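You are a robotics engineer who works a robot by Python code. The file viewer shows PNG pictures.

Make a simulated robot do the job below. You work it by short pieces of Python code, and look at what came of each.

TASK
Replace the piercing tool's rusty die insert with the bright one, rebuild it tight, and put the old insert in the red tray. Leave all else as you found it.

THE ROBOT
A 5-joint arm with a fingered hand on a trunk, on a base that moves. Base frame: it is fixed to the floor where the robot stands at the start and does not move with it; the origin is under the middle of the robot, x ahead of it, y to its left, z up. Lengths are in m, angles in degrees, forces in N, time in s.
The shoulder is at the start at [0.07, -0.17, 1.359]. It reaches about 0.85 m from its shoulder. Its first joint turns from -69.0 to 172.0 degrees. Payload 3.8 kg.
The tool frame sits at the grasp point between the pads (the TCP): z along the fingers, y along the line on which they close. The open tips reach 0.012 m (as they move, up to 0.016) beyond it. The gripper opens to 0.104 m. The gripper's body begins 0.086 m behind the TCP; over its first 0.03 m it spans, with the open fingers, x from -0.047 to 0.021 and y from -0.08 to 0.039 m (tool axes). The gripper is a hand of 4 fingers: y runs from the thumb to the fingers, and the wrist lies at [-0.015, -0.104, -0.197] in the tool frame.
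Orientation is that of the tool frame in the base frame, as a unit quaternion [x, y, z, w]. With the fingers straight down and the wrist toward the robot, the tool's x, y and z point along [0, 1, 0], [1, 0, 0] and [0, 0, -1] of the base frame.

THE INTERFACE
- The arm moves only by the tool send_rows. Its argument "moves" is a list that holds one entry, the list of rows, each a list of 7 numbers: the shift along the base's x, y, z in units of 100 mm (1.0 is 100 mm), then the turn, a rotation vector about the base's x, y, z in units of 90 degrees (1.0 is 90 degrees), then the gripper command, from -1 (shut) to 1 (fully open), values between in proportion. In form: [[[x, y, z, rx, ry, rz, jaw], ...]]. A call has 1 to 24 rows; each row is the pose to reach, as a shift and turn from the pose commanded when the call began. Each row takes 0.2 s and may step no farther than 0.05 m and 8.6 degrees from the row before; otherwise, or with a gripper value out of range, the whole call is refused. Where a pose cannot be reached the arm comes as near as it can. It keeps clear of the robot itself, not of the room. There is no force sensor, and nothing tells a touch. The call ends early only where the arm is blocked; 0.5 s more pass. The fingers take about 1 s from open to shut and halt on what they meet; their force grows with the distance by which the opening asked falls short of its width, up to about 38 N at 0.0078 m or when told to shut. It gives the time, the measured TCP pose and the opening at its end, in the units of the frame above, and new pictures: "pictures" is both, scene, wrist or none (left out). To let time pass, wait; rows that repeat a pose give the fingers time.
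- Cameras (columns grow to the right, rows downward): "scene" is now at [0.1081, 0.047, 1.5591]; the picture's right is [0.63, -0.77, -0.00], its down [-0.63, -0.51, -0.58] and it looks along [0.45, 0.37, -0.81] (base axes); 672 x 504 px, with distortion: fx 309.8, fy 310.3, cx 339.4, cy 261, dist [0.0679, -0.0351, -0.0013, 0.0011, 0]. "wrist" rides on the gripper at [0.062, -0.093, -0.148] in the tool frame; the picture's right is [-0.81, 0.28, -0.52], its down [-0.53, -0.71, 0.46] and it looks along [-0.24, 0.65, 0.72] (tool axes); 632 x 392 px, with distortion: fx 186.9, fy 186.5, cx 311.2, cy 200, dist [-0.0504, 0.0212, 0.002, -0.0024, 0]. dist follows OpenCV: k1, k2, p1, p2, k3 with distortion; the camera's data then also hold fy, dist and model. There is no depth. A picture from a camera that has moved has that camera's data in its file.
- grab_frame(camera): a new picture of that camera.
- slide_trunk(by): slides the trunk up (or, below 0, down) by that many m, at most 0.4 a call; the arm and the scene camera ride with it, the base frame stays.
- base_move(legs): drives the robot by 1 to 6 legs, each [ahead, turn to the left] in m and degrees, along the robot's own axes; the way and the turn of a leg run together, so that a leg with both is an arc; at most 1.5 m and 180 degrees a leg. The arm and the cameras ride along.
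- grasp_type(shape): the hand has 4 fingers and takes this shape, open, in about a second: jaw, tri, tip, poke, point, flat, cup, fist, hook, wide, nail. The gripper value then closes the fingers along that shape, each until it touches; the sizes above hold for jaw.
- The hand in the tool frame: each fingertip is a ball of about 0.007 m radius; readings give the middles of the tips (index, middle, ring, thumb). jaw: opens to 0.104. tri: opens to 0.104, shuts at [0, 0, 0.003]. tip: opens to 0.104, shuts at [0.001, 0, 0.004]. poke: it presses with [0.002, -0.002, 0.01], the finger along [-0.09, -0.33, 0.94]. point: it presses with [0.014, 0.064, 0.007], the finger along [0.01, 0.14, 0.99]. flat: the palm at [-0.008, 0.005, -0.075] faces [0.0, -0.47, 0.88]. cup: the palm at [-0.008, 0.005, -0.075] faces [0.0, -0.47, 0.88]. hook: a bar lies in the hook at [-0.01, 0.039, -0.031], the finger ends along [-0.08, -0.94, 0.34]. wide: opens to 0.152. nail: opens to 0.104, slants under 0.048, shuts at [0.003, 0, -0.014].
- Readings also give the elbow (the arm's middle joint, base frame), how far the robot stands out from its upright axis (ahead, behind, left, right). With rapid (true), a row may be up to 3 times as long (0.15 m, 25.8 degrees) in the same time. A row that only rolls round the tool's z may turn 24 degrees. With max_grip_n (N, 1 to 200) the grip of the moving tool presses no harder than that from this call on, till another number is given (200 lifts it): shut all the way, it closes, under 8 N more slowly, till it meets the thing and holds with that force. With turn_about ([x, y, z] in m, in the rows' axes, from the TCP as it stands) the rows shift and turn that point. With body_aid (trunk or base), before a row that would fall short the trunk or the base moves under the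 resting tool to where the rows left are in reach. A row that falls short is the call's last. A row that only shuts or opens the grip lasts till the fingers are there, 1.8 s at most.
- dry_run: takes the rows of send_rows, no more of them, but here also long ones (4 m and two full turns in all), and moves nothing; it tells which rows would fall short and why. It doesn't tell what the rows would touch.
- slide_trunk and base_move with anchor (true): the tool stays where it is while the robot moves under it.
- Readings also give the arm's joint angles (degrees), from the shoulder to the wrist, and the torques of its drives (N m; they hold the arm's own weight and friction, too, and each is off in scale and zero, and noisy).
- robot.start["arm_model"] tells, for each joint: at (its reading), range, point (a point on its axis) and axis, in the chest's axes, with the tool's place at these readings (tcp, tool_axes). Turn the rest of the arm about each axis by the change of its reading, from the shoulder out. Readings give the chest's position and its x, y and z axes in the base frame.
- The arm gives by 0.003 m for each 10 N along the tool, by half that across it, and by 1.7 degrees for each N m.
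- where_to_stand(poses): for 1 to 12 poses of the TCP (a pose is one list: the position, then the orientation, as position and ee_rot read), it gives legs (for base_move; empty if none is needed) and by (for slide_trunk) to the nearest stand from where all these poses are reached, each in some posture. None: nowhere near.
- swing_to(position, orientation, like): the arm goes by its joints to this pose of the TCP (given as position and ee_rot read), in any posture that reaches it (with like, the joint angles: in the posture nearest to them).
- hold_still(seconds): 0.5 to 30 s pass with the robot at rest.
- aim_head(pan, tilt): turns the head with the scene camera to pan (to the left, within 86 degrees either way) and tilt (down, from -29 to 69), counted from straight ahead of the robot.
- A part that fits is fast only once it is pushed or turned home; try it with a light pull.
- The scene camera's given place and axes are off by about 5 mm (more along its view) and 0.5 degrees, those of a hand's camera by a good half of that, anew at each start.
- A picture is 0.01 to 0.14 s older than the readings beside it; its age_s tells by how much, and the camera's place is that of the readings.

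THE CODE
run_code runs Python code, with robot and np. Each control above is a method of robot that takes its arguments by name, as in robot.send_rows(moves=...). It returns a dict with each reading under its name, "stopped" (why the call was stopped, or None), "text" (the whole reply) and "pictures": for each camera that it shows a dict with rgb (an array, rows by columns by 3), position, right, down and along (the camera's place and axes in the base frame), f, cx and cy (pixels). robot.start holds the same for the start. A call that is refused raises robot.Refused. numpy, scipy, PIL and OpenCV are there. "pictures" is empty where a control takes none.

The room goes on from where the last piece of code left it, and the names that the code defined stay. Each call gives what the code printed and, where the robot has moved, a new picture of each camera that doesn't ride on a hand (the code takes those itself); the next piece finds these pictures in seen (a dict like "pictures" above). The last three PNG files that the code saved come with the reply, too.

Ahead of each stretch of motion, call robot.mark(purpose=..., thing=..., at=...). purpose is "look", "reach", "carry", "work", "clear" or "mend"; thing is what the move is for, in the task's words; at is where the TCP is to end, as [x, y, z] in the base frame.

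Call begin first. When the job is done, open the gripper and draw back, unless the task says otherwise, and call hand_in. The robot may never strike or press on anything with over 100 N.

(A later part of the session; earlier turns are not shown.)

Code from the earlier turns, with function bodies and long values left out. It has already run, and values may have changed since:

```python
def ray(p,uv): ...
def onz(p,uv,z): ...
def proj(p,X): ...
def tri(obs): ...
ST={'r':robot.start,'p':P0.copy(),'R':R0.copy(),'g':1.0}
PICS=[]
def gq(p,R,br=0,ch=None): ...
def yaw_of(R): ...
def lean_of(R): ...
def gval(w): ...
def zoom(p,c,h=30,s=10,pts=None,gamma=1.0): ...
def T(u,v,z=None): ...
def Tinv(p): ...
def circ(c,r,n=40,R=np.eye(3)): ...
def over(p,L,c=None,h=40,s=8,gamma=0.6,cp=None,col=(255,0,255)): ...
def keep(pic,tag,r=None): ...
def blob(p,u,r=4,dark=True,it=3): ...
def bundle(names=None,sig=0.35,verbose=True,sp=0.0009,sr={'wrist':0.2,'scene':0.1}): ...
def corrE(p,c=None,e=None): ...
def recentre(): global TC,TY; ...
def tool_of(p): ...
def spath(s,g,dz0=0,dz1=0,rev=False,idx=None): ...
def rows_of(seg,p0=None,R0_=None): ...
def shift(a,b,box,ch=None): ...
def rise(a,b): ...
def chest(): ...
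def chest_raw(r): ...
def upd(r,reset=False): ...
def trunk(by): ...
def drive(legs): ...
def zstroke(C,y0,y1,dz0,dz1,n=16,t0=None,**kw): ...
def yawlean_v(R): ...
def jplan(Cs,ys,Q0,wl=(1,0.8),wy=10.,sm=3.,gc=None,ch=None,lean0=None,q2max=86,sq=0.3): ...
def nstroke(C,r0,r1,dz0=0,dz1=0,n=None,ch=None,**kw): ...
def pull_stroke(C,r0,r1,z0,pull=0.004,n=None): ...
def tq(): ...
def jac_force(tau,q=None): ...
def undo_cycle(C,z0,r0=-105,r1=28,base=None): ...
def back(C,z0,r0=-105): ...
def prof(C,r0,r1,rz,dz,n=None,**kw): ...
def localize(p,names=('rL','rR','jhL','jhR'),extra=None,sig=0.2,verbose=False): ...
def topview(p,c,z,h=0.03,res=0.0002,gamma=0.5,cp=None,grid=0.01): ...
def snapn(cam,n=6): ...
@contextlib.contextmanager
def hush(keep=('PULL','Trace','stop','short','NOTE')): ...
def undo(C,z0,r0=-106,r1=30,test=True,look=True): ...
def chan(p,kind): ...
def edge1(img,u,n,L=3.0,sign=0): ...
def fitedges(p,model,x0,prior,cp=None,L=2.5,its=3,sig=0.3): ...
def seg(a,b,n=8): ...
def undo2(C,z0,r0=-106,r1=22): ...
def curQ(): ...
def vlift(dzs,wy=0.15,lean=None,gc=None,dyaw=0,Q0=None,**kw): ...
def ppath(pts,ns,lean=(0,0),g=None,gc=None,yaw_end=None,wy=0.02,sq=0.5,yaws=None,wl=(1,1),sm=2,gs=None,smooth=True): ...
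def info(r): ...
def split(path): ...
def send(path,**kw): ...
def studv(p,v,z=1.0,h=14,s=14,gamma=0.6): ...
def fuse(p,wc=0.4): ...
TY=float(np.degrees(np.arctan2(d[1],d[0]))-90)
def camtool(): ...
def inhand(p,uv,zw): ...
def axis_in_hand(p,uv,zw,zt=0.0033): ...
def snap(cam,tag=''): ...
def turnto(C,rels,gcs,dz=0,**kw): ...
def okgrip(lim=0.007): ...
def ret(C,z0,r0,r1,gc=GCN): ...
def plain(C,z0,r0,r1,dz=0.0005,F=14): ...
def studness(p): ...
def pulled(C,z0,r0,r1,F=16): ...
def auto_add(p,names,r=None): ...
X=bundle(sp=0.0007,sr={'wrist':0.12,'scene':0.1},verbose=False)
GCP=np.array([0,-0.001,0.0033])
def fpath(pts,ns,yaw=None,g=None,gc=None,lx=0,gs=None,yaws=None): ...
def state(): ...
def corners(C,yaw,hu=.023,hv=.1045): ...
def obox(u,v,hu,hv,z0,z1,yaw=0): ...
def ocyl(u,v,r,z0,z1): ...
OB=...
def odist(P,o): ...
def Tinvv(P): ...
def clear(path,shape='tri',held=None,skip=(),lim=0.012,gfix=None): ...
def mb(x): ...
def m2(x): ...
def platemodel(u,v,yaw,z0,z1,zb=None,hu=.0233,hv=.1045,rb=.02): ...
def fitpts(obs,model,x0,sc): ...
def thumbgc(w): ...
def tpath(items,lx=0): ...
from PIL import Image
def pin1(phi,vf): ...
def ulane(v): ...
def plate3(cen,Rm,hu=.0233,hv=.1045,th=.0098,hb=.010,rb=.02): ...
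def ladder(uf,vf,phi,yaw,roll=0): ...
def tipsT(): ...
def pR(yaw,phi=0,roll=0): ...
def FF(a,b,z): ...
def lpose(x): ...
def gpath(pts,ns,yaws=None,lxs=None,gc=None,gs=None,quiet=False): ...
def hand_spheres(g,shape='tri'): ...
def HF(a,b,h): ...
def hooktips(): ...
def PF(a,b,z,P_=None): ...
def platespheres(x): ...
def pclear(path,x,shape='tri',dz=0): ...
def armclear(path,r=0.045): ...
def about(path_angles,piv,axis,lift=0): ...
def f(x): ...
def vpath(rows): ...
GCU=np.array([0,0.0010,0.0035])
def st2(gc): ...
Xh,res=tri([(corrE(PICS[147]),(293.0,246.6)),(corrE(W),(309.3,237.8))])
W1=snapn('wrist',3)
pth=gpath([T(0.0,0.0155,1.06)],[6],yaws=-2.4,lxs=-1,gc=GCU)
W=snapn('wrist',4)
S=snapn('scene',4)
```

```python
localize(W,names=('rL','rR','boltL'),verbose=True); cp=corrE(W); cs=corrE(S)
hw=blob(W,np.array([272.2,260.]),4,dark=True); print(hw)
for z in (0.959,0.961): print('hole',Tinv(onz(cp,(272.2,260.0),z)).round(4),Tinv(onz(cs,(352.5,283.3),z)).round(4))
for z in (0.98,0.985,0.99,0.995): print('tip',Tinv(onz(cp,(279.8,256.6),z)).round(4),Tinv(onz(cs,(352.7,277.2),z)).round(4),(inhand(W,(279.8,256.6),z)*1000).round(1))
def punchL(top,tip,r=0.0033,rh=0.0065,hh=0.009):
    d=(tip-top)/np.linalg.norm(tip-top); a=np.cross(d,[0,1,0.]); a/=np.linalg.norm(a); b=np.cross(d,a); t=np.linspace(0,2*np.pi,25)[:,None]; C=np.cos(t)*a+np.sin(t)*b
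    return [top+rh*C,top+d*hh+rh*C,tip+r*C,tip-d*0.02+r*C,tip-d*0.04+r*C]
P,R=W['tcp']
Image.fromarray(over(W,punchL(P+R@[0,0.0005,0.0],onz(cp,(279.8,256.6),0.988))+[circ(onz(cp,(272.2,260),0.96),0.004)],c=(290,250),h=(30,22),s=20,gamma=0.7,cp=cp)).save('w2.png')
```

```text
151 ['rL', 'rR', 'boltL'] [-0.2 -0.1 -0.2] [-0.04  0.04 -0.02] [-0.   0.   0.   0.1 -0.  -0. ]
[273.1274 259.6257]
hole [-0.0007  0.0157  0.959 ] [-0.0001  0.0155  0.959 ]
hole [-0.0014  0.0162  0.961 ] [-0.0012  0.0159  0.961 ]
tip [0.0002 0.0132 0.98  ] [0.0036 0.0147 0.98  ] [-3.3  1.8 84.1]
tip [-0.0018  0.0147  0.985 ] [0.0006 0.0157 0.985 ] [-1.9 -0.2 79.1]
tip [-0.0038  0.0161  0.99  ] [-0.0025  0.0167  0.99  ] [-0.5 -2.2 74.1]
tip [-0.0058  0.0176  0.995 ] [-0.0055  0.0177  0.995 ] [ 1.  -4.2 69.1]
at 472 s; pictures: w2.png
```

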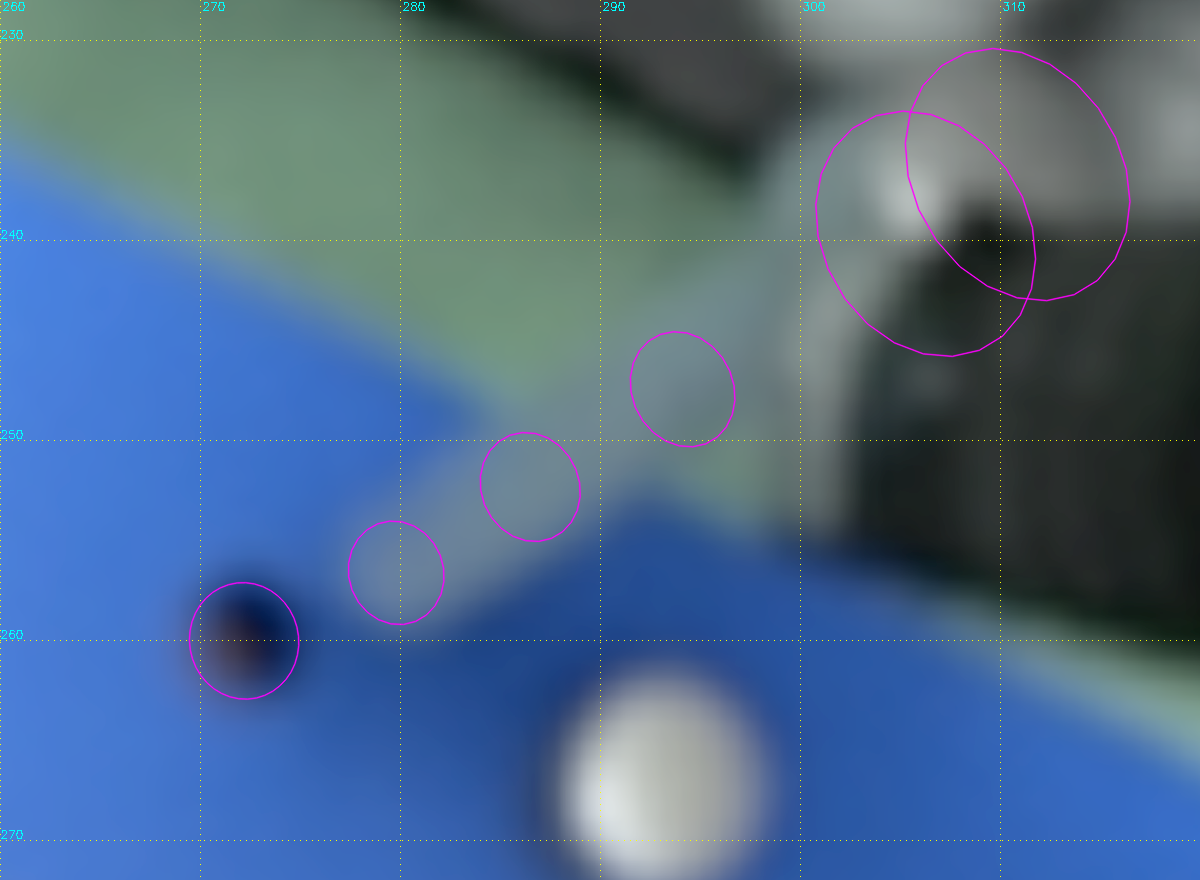

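```python
TP=np.array([-0.0017,-0.0003,0.079]); del OB['puL']
r=ppath([T(0.05,0.055,0.992),T(0.17,0.16,0.935),X['rL']+[0,0,0.016],X['rL']+[0,0,0.006]],[3,5,2,1],lean=(-1,1),gc=TP); info(r)
held=np.array([[*(TP*s),0.004] for s in (0.3,0.6,0.95)]); clear(r['path'],held=held,gfix=gval(0.012),lim=0.02)
send(r['path']); st2(TP)
W=snapn('wrist',4); S=snapn('scene',4)
Image.fromarray(zoom(W,(288,252),(30,24),18,None,1.0)).save('w2.png')
Image.fromarray(zoom(S,proj(corrE(S),X['rL'])[0],(20,20),20,None,1.0)).save('s.png')
```

```text
yaw [-2.  0.  3.  6. 10. 13. 16. 18. 20. 21. 21. 21.] 
lean [1.2 1.2 1.2 1.3 1.3 1.3 1.4 1.4 1.6 1.4 1.8 1.4] end [-0.97  0.99] [ 38. -10.  64. -65. -11.] rot 3.5 step 0.034
clearances mm: {'rack/HELD': (np.float64(5.3), 10)}
t 474.9 p [0.6044 0.5725 0.9758] yaw 37.02 lean [-0.31  1.18] err [-1.1  1.4 -0.6] open 0.0037 q [ 38.1 -10.1  63.2 -65.1 -11.3] tq [14.95 -2.42  6.37  0.8   0.11] chest [-0.041, 0.3562, 1.3867] hd 21.69 stopped None
AT [0.198  0.1866 0.8968] yaw 21.5 lean [-0.3  1.2] tips [8.8 8.4 4.4] [-7.5  8.7  4.2] [ -1.2 -12.5   2.8] give [-0.7  1.7 -0.6] F [-4.6  3.3  9.7]
at 475 s; pictures: scene, w2.png, s.png
```

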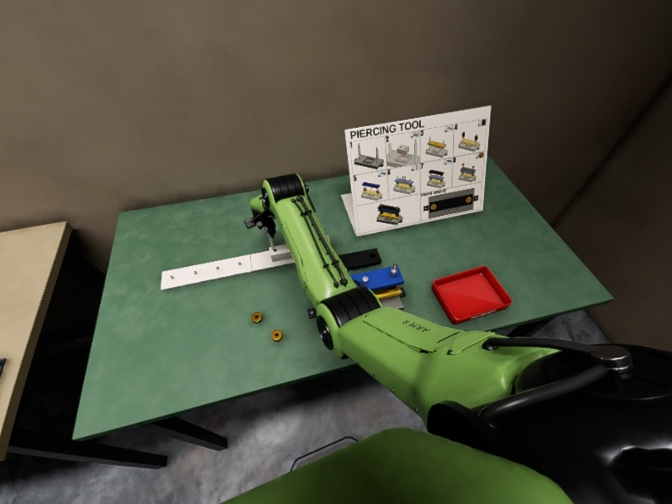

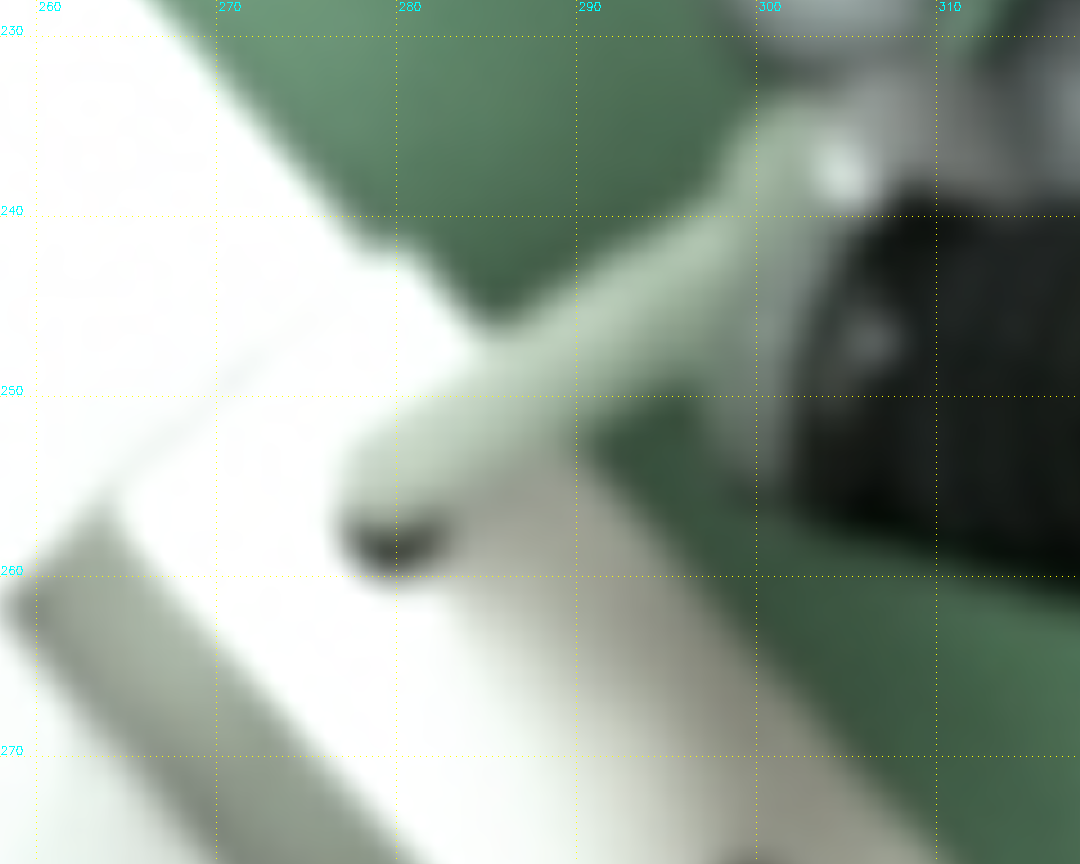

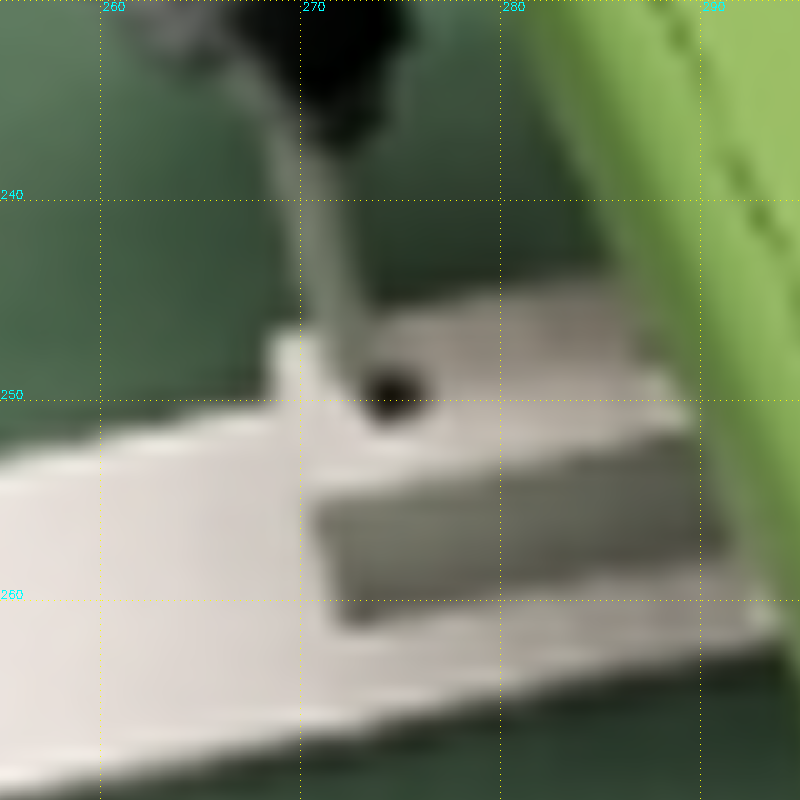

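```python
cp=corrE(W); cs=corrE(S)
for dz in (0.002,0.004,0.0055,0.008):
    print(dz,'wrist',((Tinv(onz(cp,(279.7,254.7),0.8914+dz))-Tinv(onz(cp,(279.8,257.6),0.8914)))*1000).round(1),'scene',((Tinv(onz(cs,(272.3,247.7),0.8914+dz))-Tinv(onz(cs,(274.3,249.8),0.8914)))*1000).round(1))
print(proj(cp,X['rL']),proj(cs,X['rL']))
P,R=W['tcp']
Image.fromarray(over(W,punchL(P+R@[0,0.0005,0.0],onz(cp,(279.7,254.7),0.8968),r=0.0038)+[circ(onz(cp,(279.8,257.6),0.8914),0.0043)],c=(288,250),h=(20,15),s=28,gamma=1.6,cp=cp)).save('w2.png')
```

```text
0.002 wrist [1.6 3.  2. ] scene [7.3 4.3 2. ]
0.004 wrist [0.7 3.2 4. ] scene [5.6 4.2 4. ]
0.0055 wrist [-0.1  3.3  5.5] scene [4.4 4.1 5.5]
0.008 wrist [-1.3  3.5  8. ] scene [2.3 3.9 8. ]
[[279.3256 257.2754]] [[274.6266 250.1136]]
at 475 s; pictures: w2.png
```

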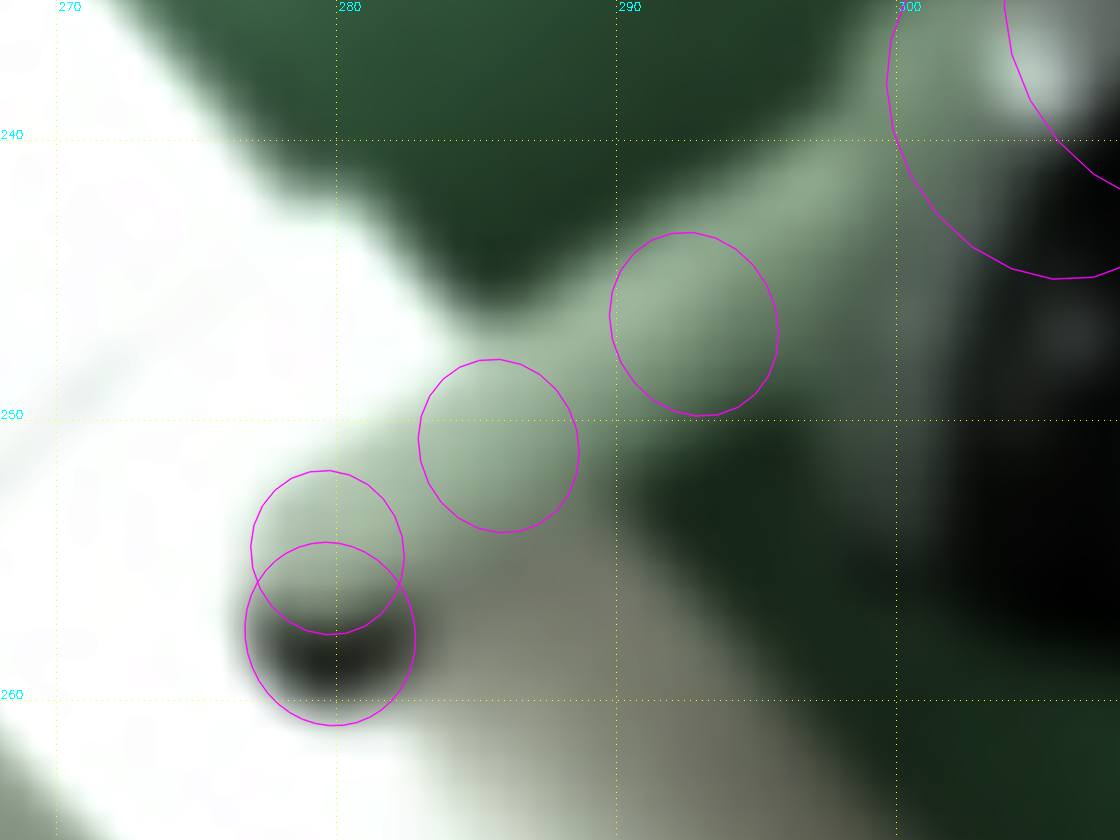

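```python
def rel(du,dv,dz,n=1,gc=None,g=None,dyaw=0,lx=None,free=True,lean=None):
    """path: shift of the point gc by (du,dv,dz) mm in table axes; lean kept, yaw free"""
    gc=GCP if gc is None else np.array(gc); a=ST['p']+ST['R']@gc; b=a+np.r_[T(du/1e3,dv/1e3)-T(0,0),dz/1e3]
    l0=lean_of(ST['R']); l1=l0 if lean is None else np.array(lean); y=yaw_of(ST['R']); Q=gq(ST['p'],ST['R'])[1]; out=[]; g=ST['g'] if g is None else g
    for k in range(1,n+1):
        s=k/n
        if free: r=jplan((a+(b-a)*s)[None],np.array([y]),Q[None],wl=(10,10),wy=0.01,lean0=(l0+(l1-l0)*s)[None],gc=gc)
        else: r=jplan((a+(b-a)*s)[None],np.array([y+dyaw*s]),Q[None],wl=(10,0.02),lean0=(l0+(l1-l0)*s)[None],gc=gc)
        Q=r['Q'][0]; assert r['e']<3e-4; out.append((r['P'][0],r['R'][0],float(ST['g']+(g-ST['g'])*s)))
    print('yaw %.1f'%(r['y'][0]-TY),'lean',r['t'][0].round(1),'q',Q.round(0)); return out
t0=tq()
send(rel(-0.3,-3.8,-4.3,2,TP)); st2(TP)
W=snapn('wrist',4); S=snapn('scene',4)
Image.fromarray(zoom(W,(285,252),(20,15),28,None,1.5)).save('w2.png')
Image.fromarray(zoom(S,(274,246),(14,14),28,None,1.2)).save('s.png')
```

```text
yaw 20.8 lean [-1.  1.] q [ 38. -10.  64. -64. -11.]
t 475.6 p [0.6039 0.5672 0.9703] yaw 36.51 lean [-0.61  1.08] err [-2.3 -0.2 -1.8] open 0.0032 q [ 37.4  -9.8  63.6 -64.6 -10.9] tq [15.28 -1.05  6.48  0.84  0.03] chest [-0.041, 0.3563, 1.3867] hd 21.69 stopped None
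AT [0.1966 0.1817 0.8913] yaw 21.0 lean [-0.6  1.1] tips [8.9 8.8 2.8] [-7.5  8.7  4.2] [ -1.2 -11.3   4.4] give [-2.3  0.5 -1.8] F [ 0.9 -1.8  0.2]
at 476 s; pictures: scene, w2.png, s.png
```

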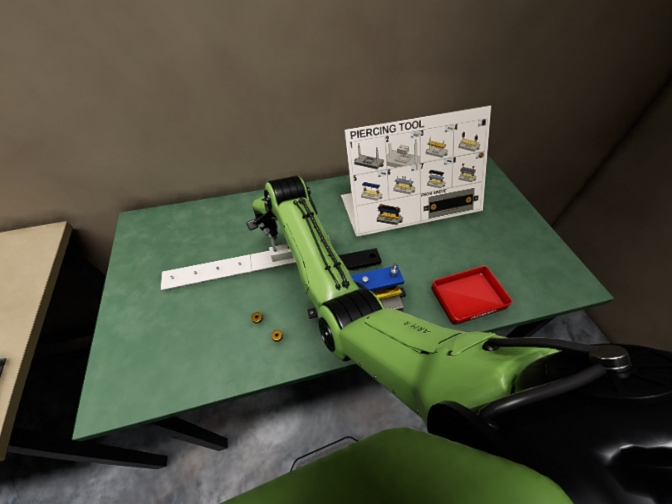

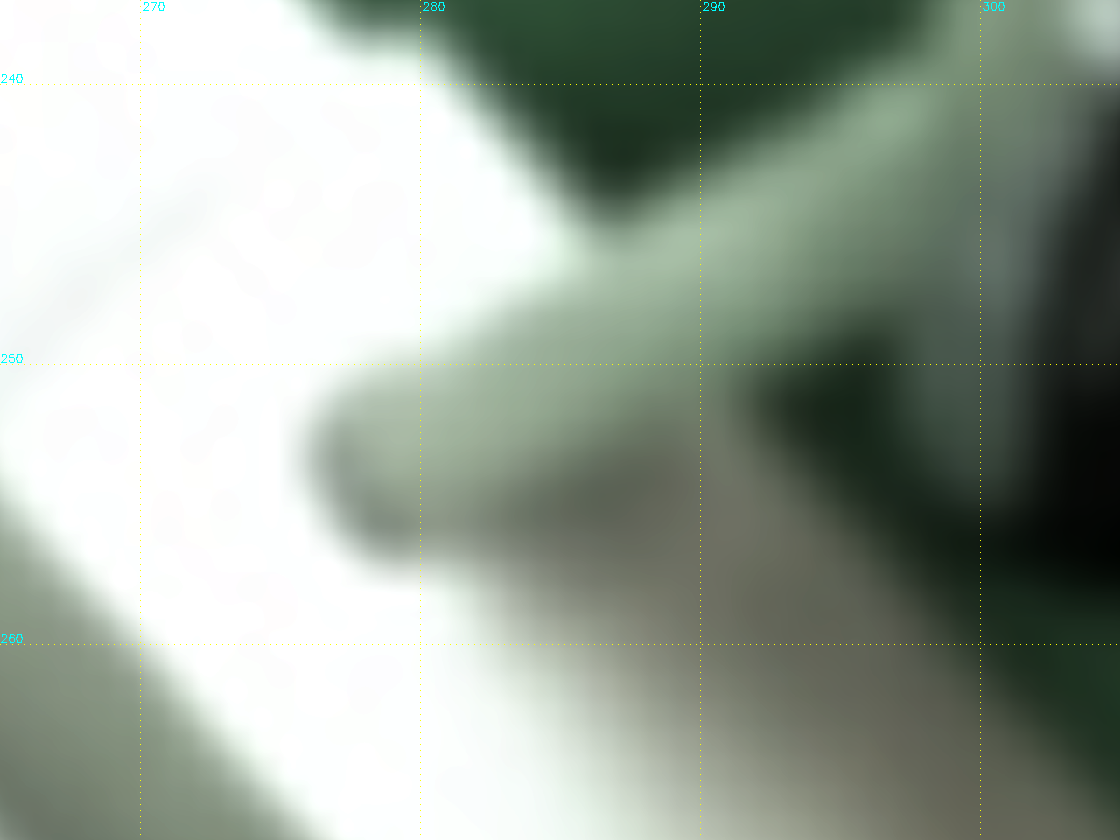

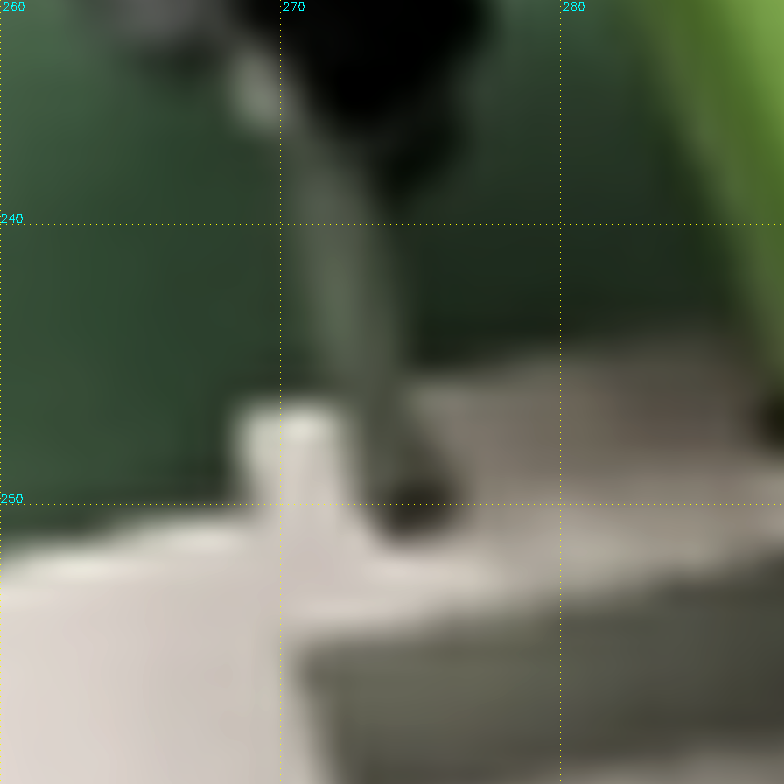

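```python
W0=W
send(rel(0,0,-10,3,TP)); st2(TP)
W=snapn('wrist',4)
Image.fromarray(np.hstack([zoom(W0,(296,245),(26,22),12,None,1.2),zoom(W,(296,245),(26,22),12,None,1.2)])).save('w2.png')
```

```text
yaw 20.6 lean [-1.  1.] q [ 37. -10.  62. -62. -11.]
t 476.5 p [0.6059 0.5677 0.9629] yaw 36.35 lean [-0.51  1.03] err [-0.3  0.3  0.8] open 0.0033 q [ 37.6  -9.6  61.7 -62.9 -10.9] tq [13.74 -0.97  5.64  0.74  0.16] chest [-0.0412, 0.3563, 1.3867] hd 21.69 stopped None
AT [0.1985 0.1815 0.8839] yaw 20.8 lean [-0.5  1. ] tips [8.9 8.8 2.8] [-7.5  8.7  4.2] [ -1.2 -11.3   4.4] give [-0.2  0.4  0.8] F [ 1.4 -0.5 -2.7]
at 477 s; pictures: scene, w2.png
```

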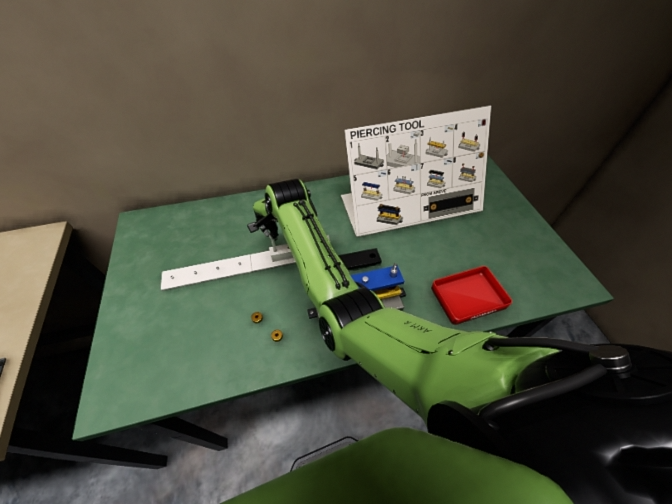

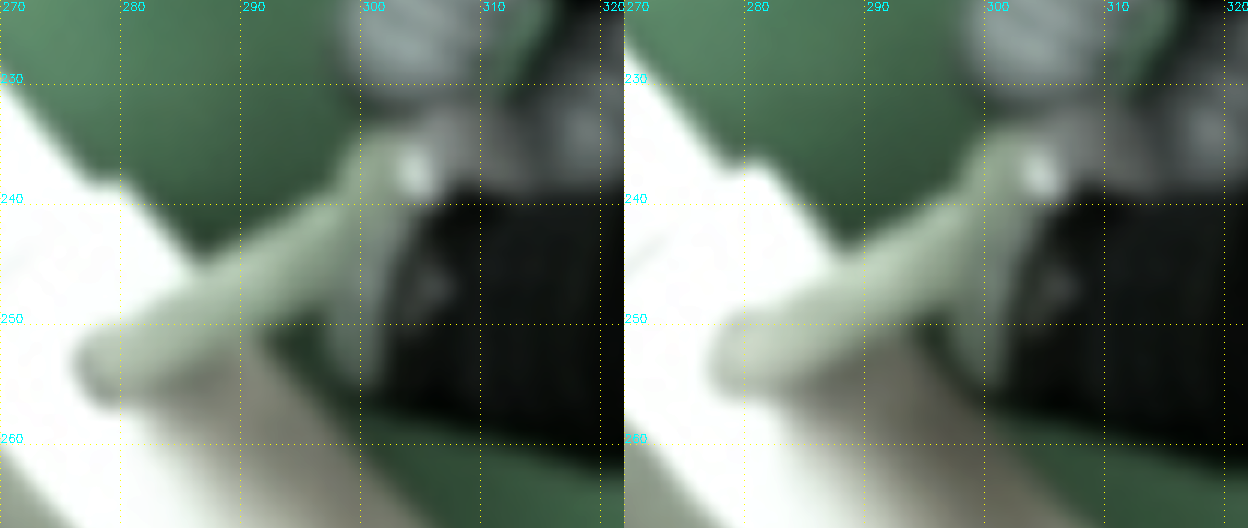

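```python
send(rel(0.3,2.0,-17,3,TP)); st2(TP)
W0=snapn('wrist',3)
robot.mark(purpose="clear",thing="left punch",at=(ST['p']+[0,0,0.03]).tolist())
send([(ST['p'],ST['R'],gval(0.026))]); st2(GCU)
W=snapn('wrist',4); WRL=W
Image.fromarray(np.hstack([zoom(W0,(300,243),(26,22),12,None,1.0),zoom(W,(300,243),(26,22),12,None,1.0)])).save('w2.png')
```

```text
yaw 20.6 lean [-1.  1.] q [ 37. -10.  59. -59. -11.]
t 477.6 p [0.6056 0.5713 0.9448] yaw 36.35 lean [-0.61  1.08] err [-0.4  1.9 -0.3] open 0.0035 q [ 37.4  -9.7  58.5 -59.4 -11. ] tq [15.89 -1.64  6.44  0.87  0.08] chest [-0.0408, 0.3565, 1.3866] hd 21.69 stopped None
AT [0.1993 0.1851 0.8658] yaw 20.8 lean [-0.6  1.1] tips [8.2 8.2 2.9] [-9.2  5.3  2.7] [-1.1 -7.1  2.4] give [ 0.1  2.  -0.3] F [ 0.6 -1.   0.7]
t 479.1 p [0.6056 0.5711 0.9449] yaw 36.25 lean [-0.66  0.98] err [-0.4  1.7 -0.2] open 0.0246 q [ 37.4  -9.7  58.5 -59.3 -11. ] tq [15.34 -1.83  6.22  0.76  0.16] chest [-0.041, 0.3564, 1.3867] hd 21.69 stopped None
AT [0.1996 0.1854 0.9414] yaw 20.7 lean [-0.7  1. ] tips [ 8.2 20.1  3.9] [-9.1 19.5  3.9] [ -0.4 -21.1   3.5] give [ 0.1  1.8 -0.2] F [ 0.1 -0.5  0.2]
at 479 s; pictures: scene, w2.png
```

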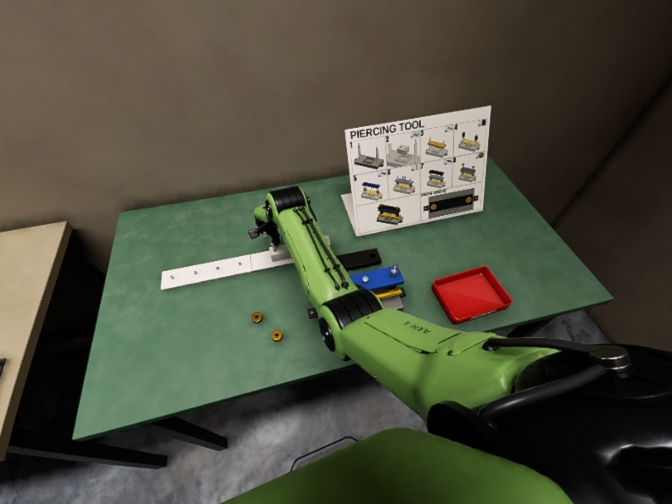

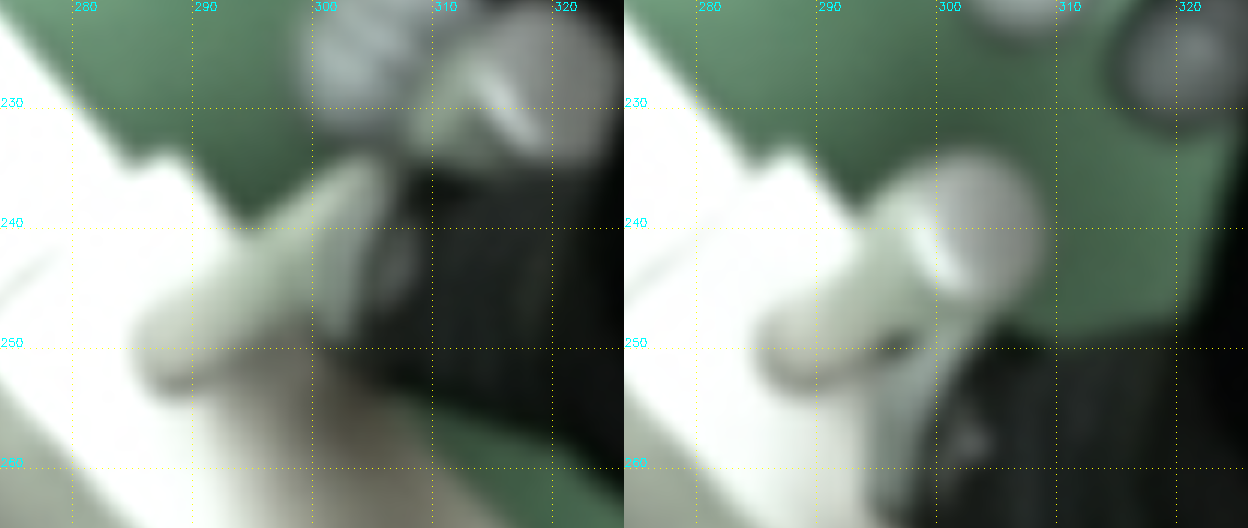

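```python
print(Tinv(onz(corrE(PICS[151]),(293.0,267.3),0.9675)), [Tinv(onz(corrE(WRL),(303,240.2),z)).round(4) for z in (0.93,0.935)])
OB['puL']=('c',0.1997,0.185,0.007,0.89,0.935)
robot.mark(purpose="reach",thing="right punch",at=T(0,-0.015,0.968).tolist())
r=ppath([T(0.195,0.18,0.962),T(0.03,0.005,1.0),T(0,-0.0143,0.988),T(0,-0.0143,0.9645)],[1,7,2,3],lean=(-1,0.3),gc=GCU,g=gval(0.024)); info(r); clear(r['path'])
send(r['path']); t0=np.array([7.0,3.2,5.6,0.63,0.05]); st2(GCU)
W=snapn('wrist',3)
Image.fromarray(zoom(W,(310,240),(40,35),12,None,0.7)).save('w2.png')
```

```text
[-0.0006 -0.0141  0.9675] [array([0.1997, 0.1848, 0.93  ]), array([0.1964, 0.1855, 0.935 ])]
yaw [21. 21. 19. 16. 13.  9.  5.  1. -3. -6. -7. -7. -7. -7.] 
lean [1.4 1.7 1.3 1.2 1.2 1.2 1.1 1.1 1.1 1.1 0.9 1.  1.  1. ] end [-1.    0.31] [ -2.  10. 121. -82.  16.] rot 4.4 step 0.035
clearances mm: {'blue/finger': (np.float64(-2.2), 12), 'blue/thumb': (np.float64(-1.8), 12), 'puR/finger': (np.float64(6.3), 12), 'puR/thumb': (np.float64(6.6), 12)}
t 482.1 p [0.4659 0.3259 0.9694] yaw 9.08 lean [-0.66  0.11] err [-0.5  0.1  1.4] open 0.0234 q [ -1.3   9.5 121.3 -83.4  16. ] tq [5.06 3.73 4.43 0.56 0.1 ] chest [-0.0408, 0.3544, 1.3871] hd 21.69 stopped None
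AT [-0.0005 -0.0141  0.9659] yaw -6.4 lean [-0.7  0.1] tips [ 8.7 18.7  4.3] [-8.5 18.6  3.9] [ -0.7 -20.2   3.7] give [-0.4  0.2  1.4] F [ 1.3  0.1 -4. ]
at 482 s; pictures: scene, w2.png
```

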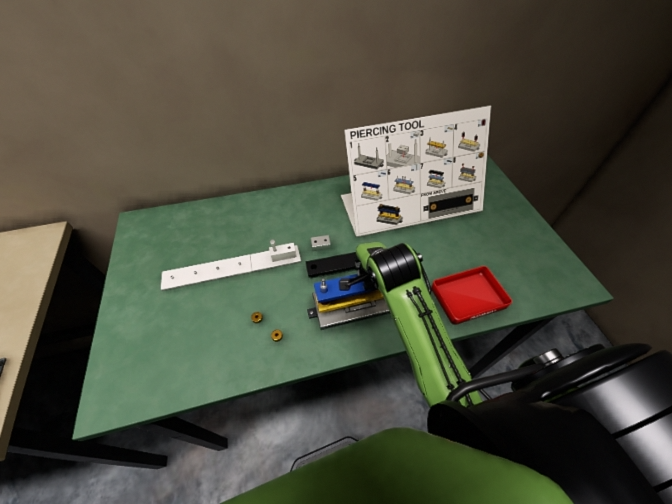

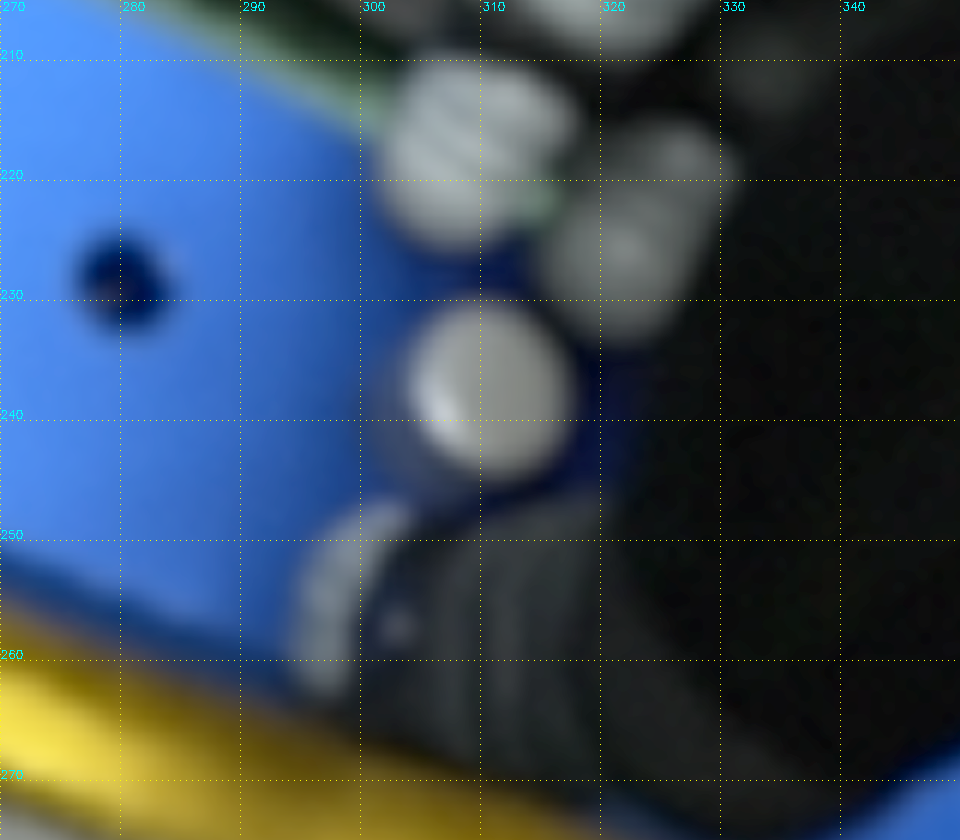

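```python
send([(ST['p'],ST['R'],-1.)]*3,max_grip_n=7); st2(GCU)
robot.mark(purpose="carry",thing="right punch (draw it out and stand it in the rack)",at=T(0.2,0.145,0.94).tolist())
send(rel(0,0,15,2,GCU)[:0]+[*rel(0,0,90,9,GCU)]); st2(GCU); print(ST['r']['opening'])
W=snapn('wrist',4); S=snapn('scene',4)
Image.fromarray(zoom(W,(290,250),(30,22),20,None,0.8)).save('w2.png')
Image.fromarray(zoom(S,(358,268),(22,22),20,None,0.7)).save('s.png')
```

```text
t 483.9 p [0.466  0.3264 0.9702] yaw 9.08 lean [-0.66  0.11] err [-0.4  0.6  2.2] open 0.0075 q [ -1.3   9.5 121.2 -83.4  16. ] tq [5.05 4.2  5.07 0.59 0.04] chest [-0.0407, 0.3547, 1.387] hd 21.69 stopped None
AT [-0.0002 -0.0136  0.9667] yaw -6.4 lean [-0.7  0.1] tips [7.8 7.5 4.4] [-8.  10.1  3.9] [ -0.1 -11.8   2.1] give [-0.2  0.7  2.2] F [ 0.7 -1.4 -2. ]
yaw -7.0 lean [-1.   0.3] q [ -0.  10. 123. -86.  17.]
yaw -9.3 lean [-1.   0.3] q [   8.   11.  132. -103.   18.]
t 486.2 p [0.4641 0.3261 1.0575] yaw 6.32 lean [-0.67  0.29] err [-2.3  0.3 -0.5] open 0.0063 q [   7.7   10.4  131.8 -103.2   17.3] tq [7.98 4.07 5.02 0.63 0.01] chest [-0.0409, 0.3552, 1.3871] hd 21.69 stopped None
AT [-0.0021 -0.0134  1.054 ] yaw -9.2 lean [-0.7  0.3] tips [7.8 7.5 4.4] [-9.  10.1  4.1] [ -1.6 -12.5   3.1] give [-2.1  0.8 -0.5] F [ 2.  -1.9 -0.6]
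0.0063
at 486 s; pictures: scene, w2.png, s.png
```

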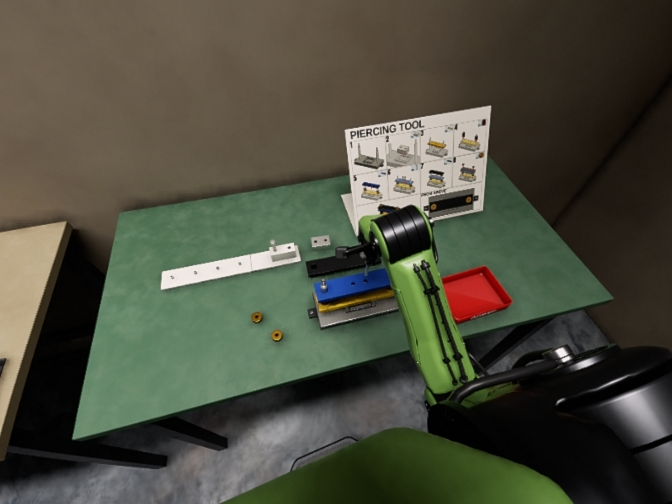

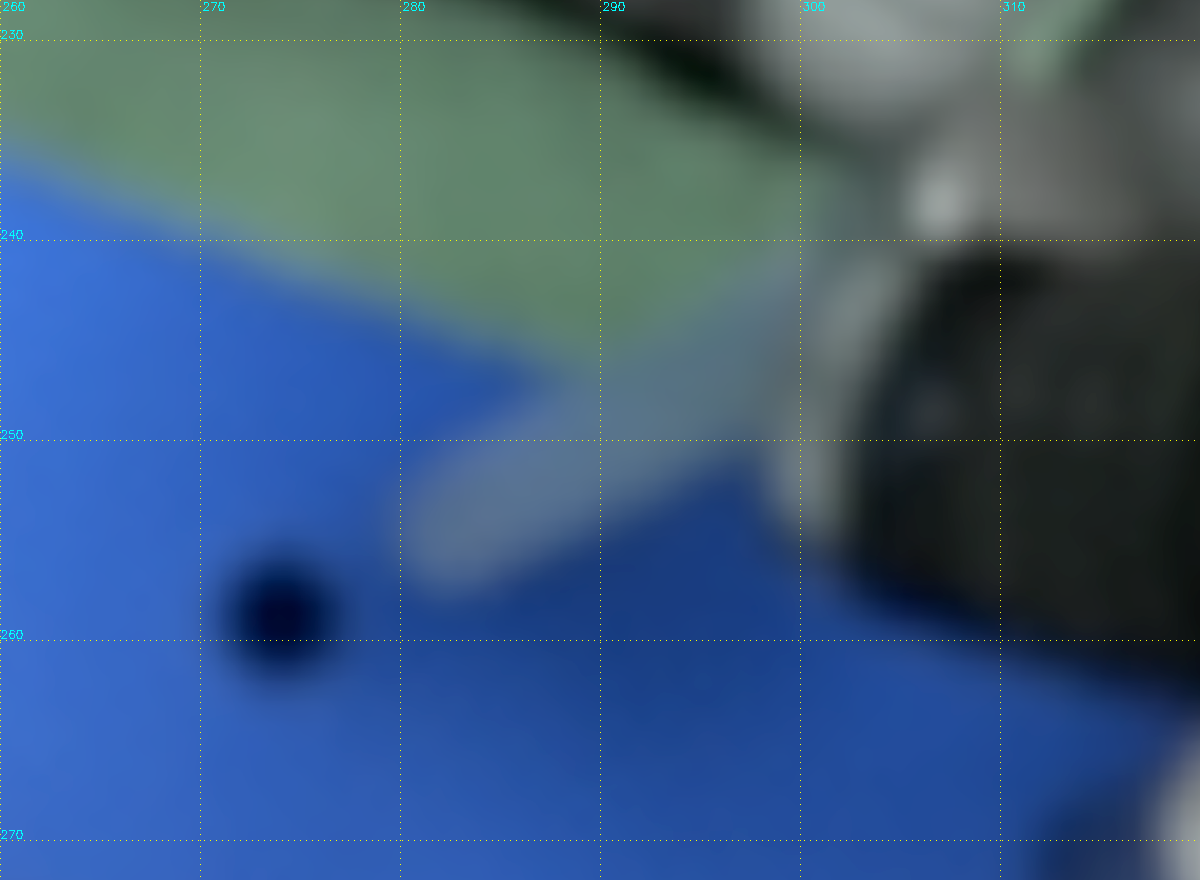

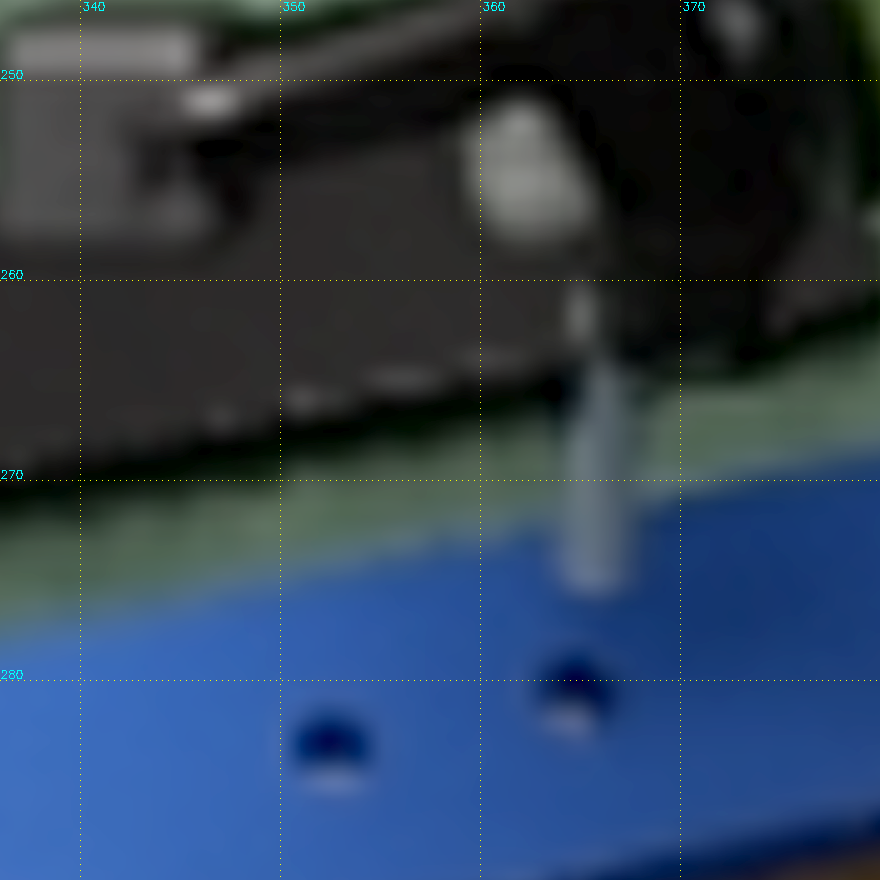

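```python
def tool_at(uv,zt):
    o,d=ray(camtool(),uv); return o+(zt-o[2])/d[2]*d
print(tool_at((282.8,254.6),0.075),tool_at((279.8,256.6),0.076),tool_at((279.5,254.2),0.076))
TP=tool_at((282.8,254.6),0.075); del OB['puR']
hd=np.array([0,0.0005,0.0035]); ax_=(TP-hd)/np.linalg.norm(TP-hd); ln=(np.degrees(ax_[1]),-np.degrees(ax_[0])); print(ln)
r=ppath([T(0.05,0.025,0.99),T(0.17,0.122,0.935),X['rR']+[0,0,0.016],X['rR']+[0,0,0.005]],[3,5,2,1],lean=ln,gc=TP); info(r)
held=np.array([[*(TP*s),0.004] for s in (0.3,0.6,0.95)]); clear(r['path'],held=held,gfix=gval(0.012),lim=0.02)
send(r['path']); st2(TP); t0=tq()
W=snapn('wrist',4); S=snapn('scene',4)
Image.fromarray(zoom(W,(288,250),(20,15),28,None,1.5)).save('w2.png')
Image.fromarray(zoom(S,proj(corrE(S),X['rR'])[0],(16,16),24,None,1.0)).save('s.png')
```

```text
[-0.0034  0.0024  0.075 ] [-0.001  -0.0015  0.076 ] [0.0006 0.0011 0.076 ]
(np.float64(1.4951326457670004), np.float64(2.6944594151995553))
yaw [-9. -7. -4. -1.  2.  5.  7. 10. 12. 13. 14. 14.] 
lean [1.  0.9 1.  1.2 1.7 2.1 2.5 2.9 3.1 3.1 3.  3.1] end [1.53 2.68] [ 37.  -6.  65. -67.  -4.] rot 3.2 step 0.033
clearances mm: {'rack/HELD': (np.float64(4.2), 10)}
t 488.8 p [0.6171 0.5343 0.9727] yaw 29.11 lean [1.63 2.77] err [0.2 1.6 1.2] open 0.0063 q [ 37.8  -6.6  64.7 -67.6  -4.2] tq [15.75 -0.61  6.72  0.79  0.1 ] chest [-0.0409, 0.355, 1.3871] hd 21.69 stopped None
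AT [0.2001 0.1467 0.8976] yaw 13.6 lean [1.6 2.8] tips [7.8 7.5 4.4] [-9.  10.1  4.1] [ -1.6 -12.5   3.1] give [0.6 1.5 1.2] F [-4.3  2.  10.8]
at 489 s; pictures: scene, w2.png, s.png
```

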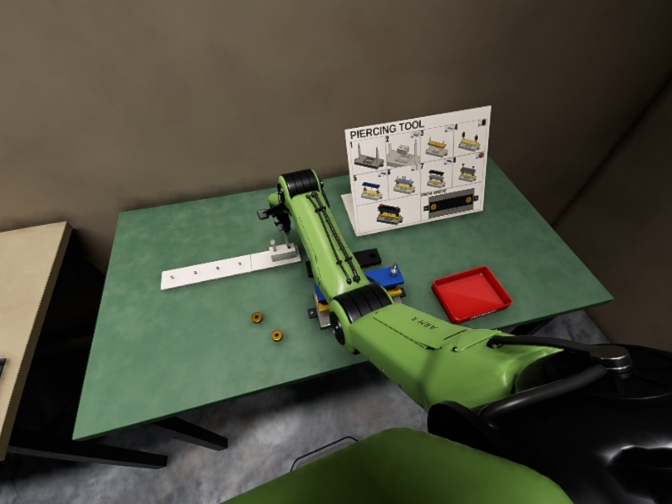

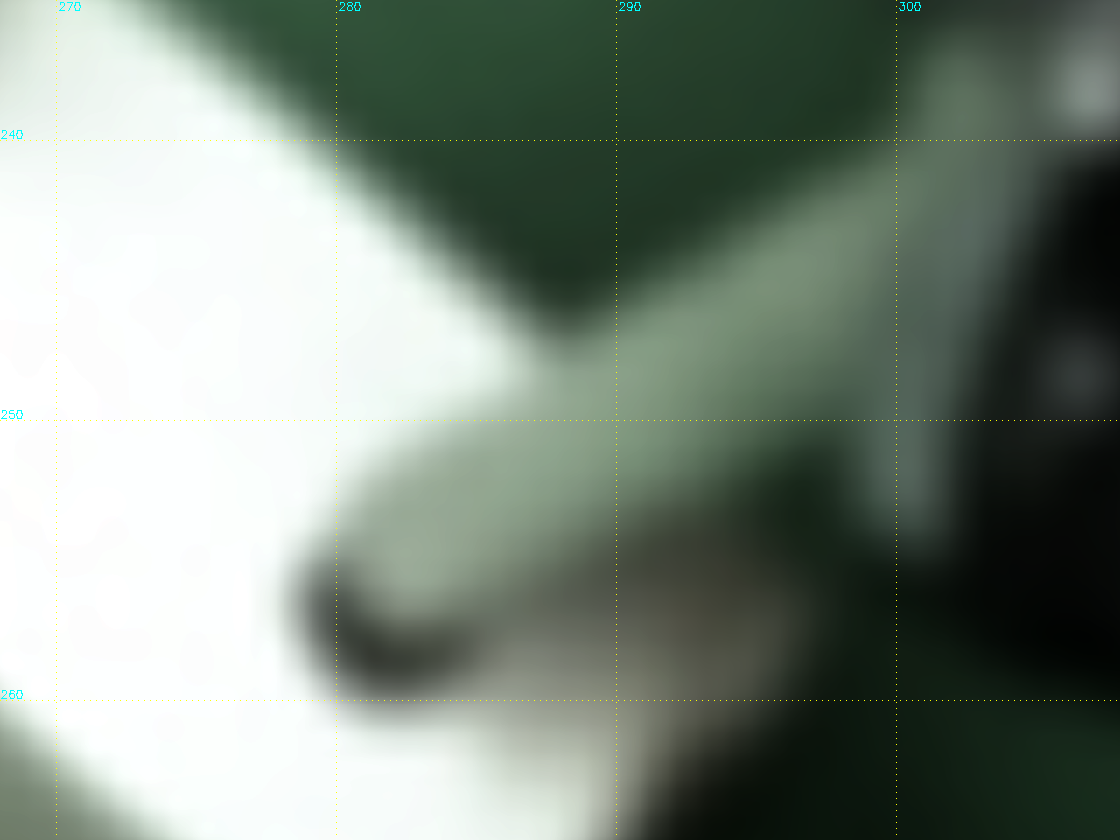

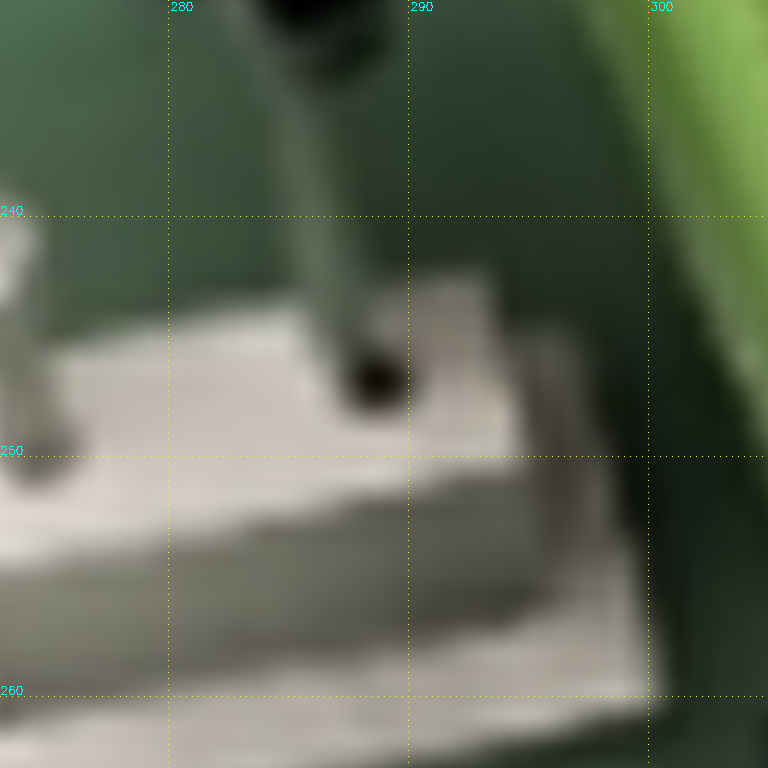

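```python
cp=corrE(W); cs=corrE(S)
for dz in (0.004,0.0062,0.009):
    print(dz,'wrist',((Tinv(onz(cp,(283.2,254.3),0.8914+dz))-Tinv(onz(cp,(281.9,256.9),0.8914)))*1000).round(1),'scene',((Tinv(onz(cs,(287.3,244.7),0.8914+dz))-Tinv(onz(cs,(288.6,246.8),0.8914)))*1000).round(1))
```

```text
0.004 wrist [2.1 1.3 4. ] scene [5.2 2.3 4. ]
0.0062 wrist [1.2 1.6 6.2] scene [3.4 2.3 6.2]
0.009 wrist [-0.  2.  9.] scene [1.1 2.3 9. ]
at 489 s; pictures: none, as the robot has not moved
```

```python
W0=W
p1=rel(-1.0,-1.6,-4,1,TP); send(p1+[(p1[-1][0]+[0,0,-0.004],p1[-1][1],-1.)]); st2(TP)
W=snapn('wrist',4); S=snapn('scene',4)
Image.fromarray(np.hstack([zoom(W0,(296,245),(26,22),12,None,1.2),zoom(W,(296,245),(26,22),12,None,1.2)])).save('w2.png')
Image.fromarray(zoom(S,(286,242),(16,16),24,None,1.0)).save('s.png')
```

```text
yaw 13.4 lean [1.5 2.7] q [ 37.  -6.  65. -67.  -4.]
t 489.5 p [0.6158 0.5311 0.9644] yaw 28.95 lean [1.57 2.67] err [-0.6  0.2  0.9] open 0.0063 q [ 37.2  -6.4  64.3 -66.5  -4.2] tq [15.32 -1.08  6.58  0.74  0.04] chest [-0.0408, 0.3552, 1.3871] hd 21.69 stopped None
AT [0.1981 0.1439 0.8893] yaw 13.5 lean [1.6 2.7] tips [7.8 7.5 4.4] [-9.  10.1  4.1] [ -1.6 -12.5   3.1] give [-0.5  0.4  0.9] F [-0.3  0.3 -0.4]
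at 489 s; pictures: scene, w2.png, s.png
```

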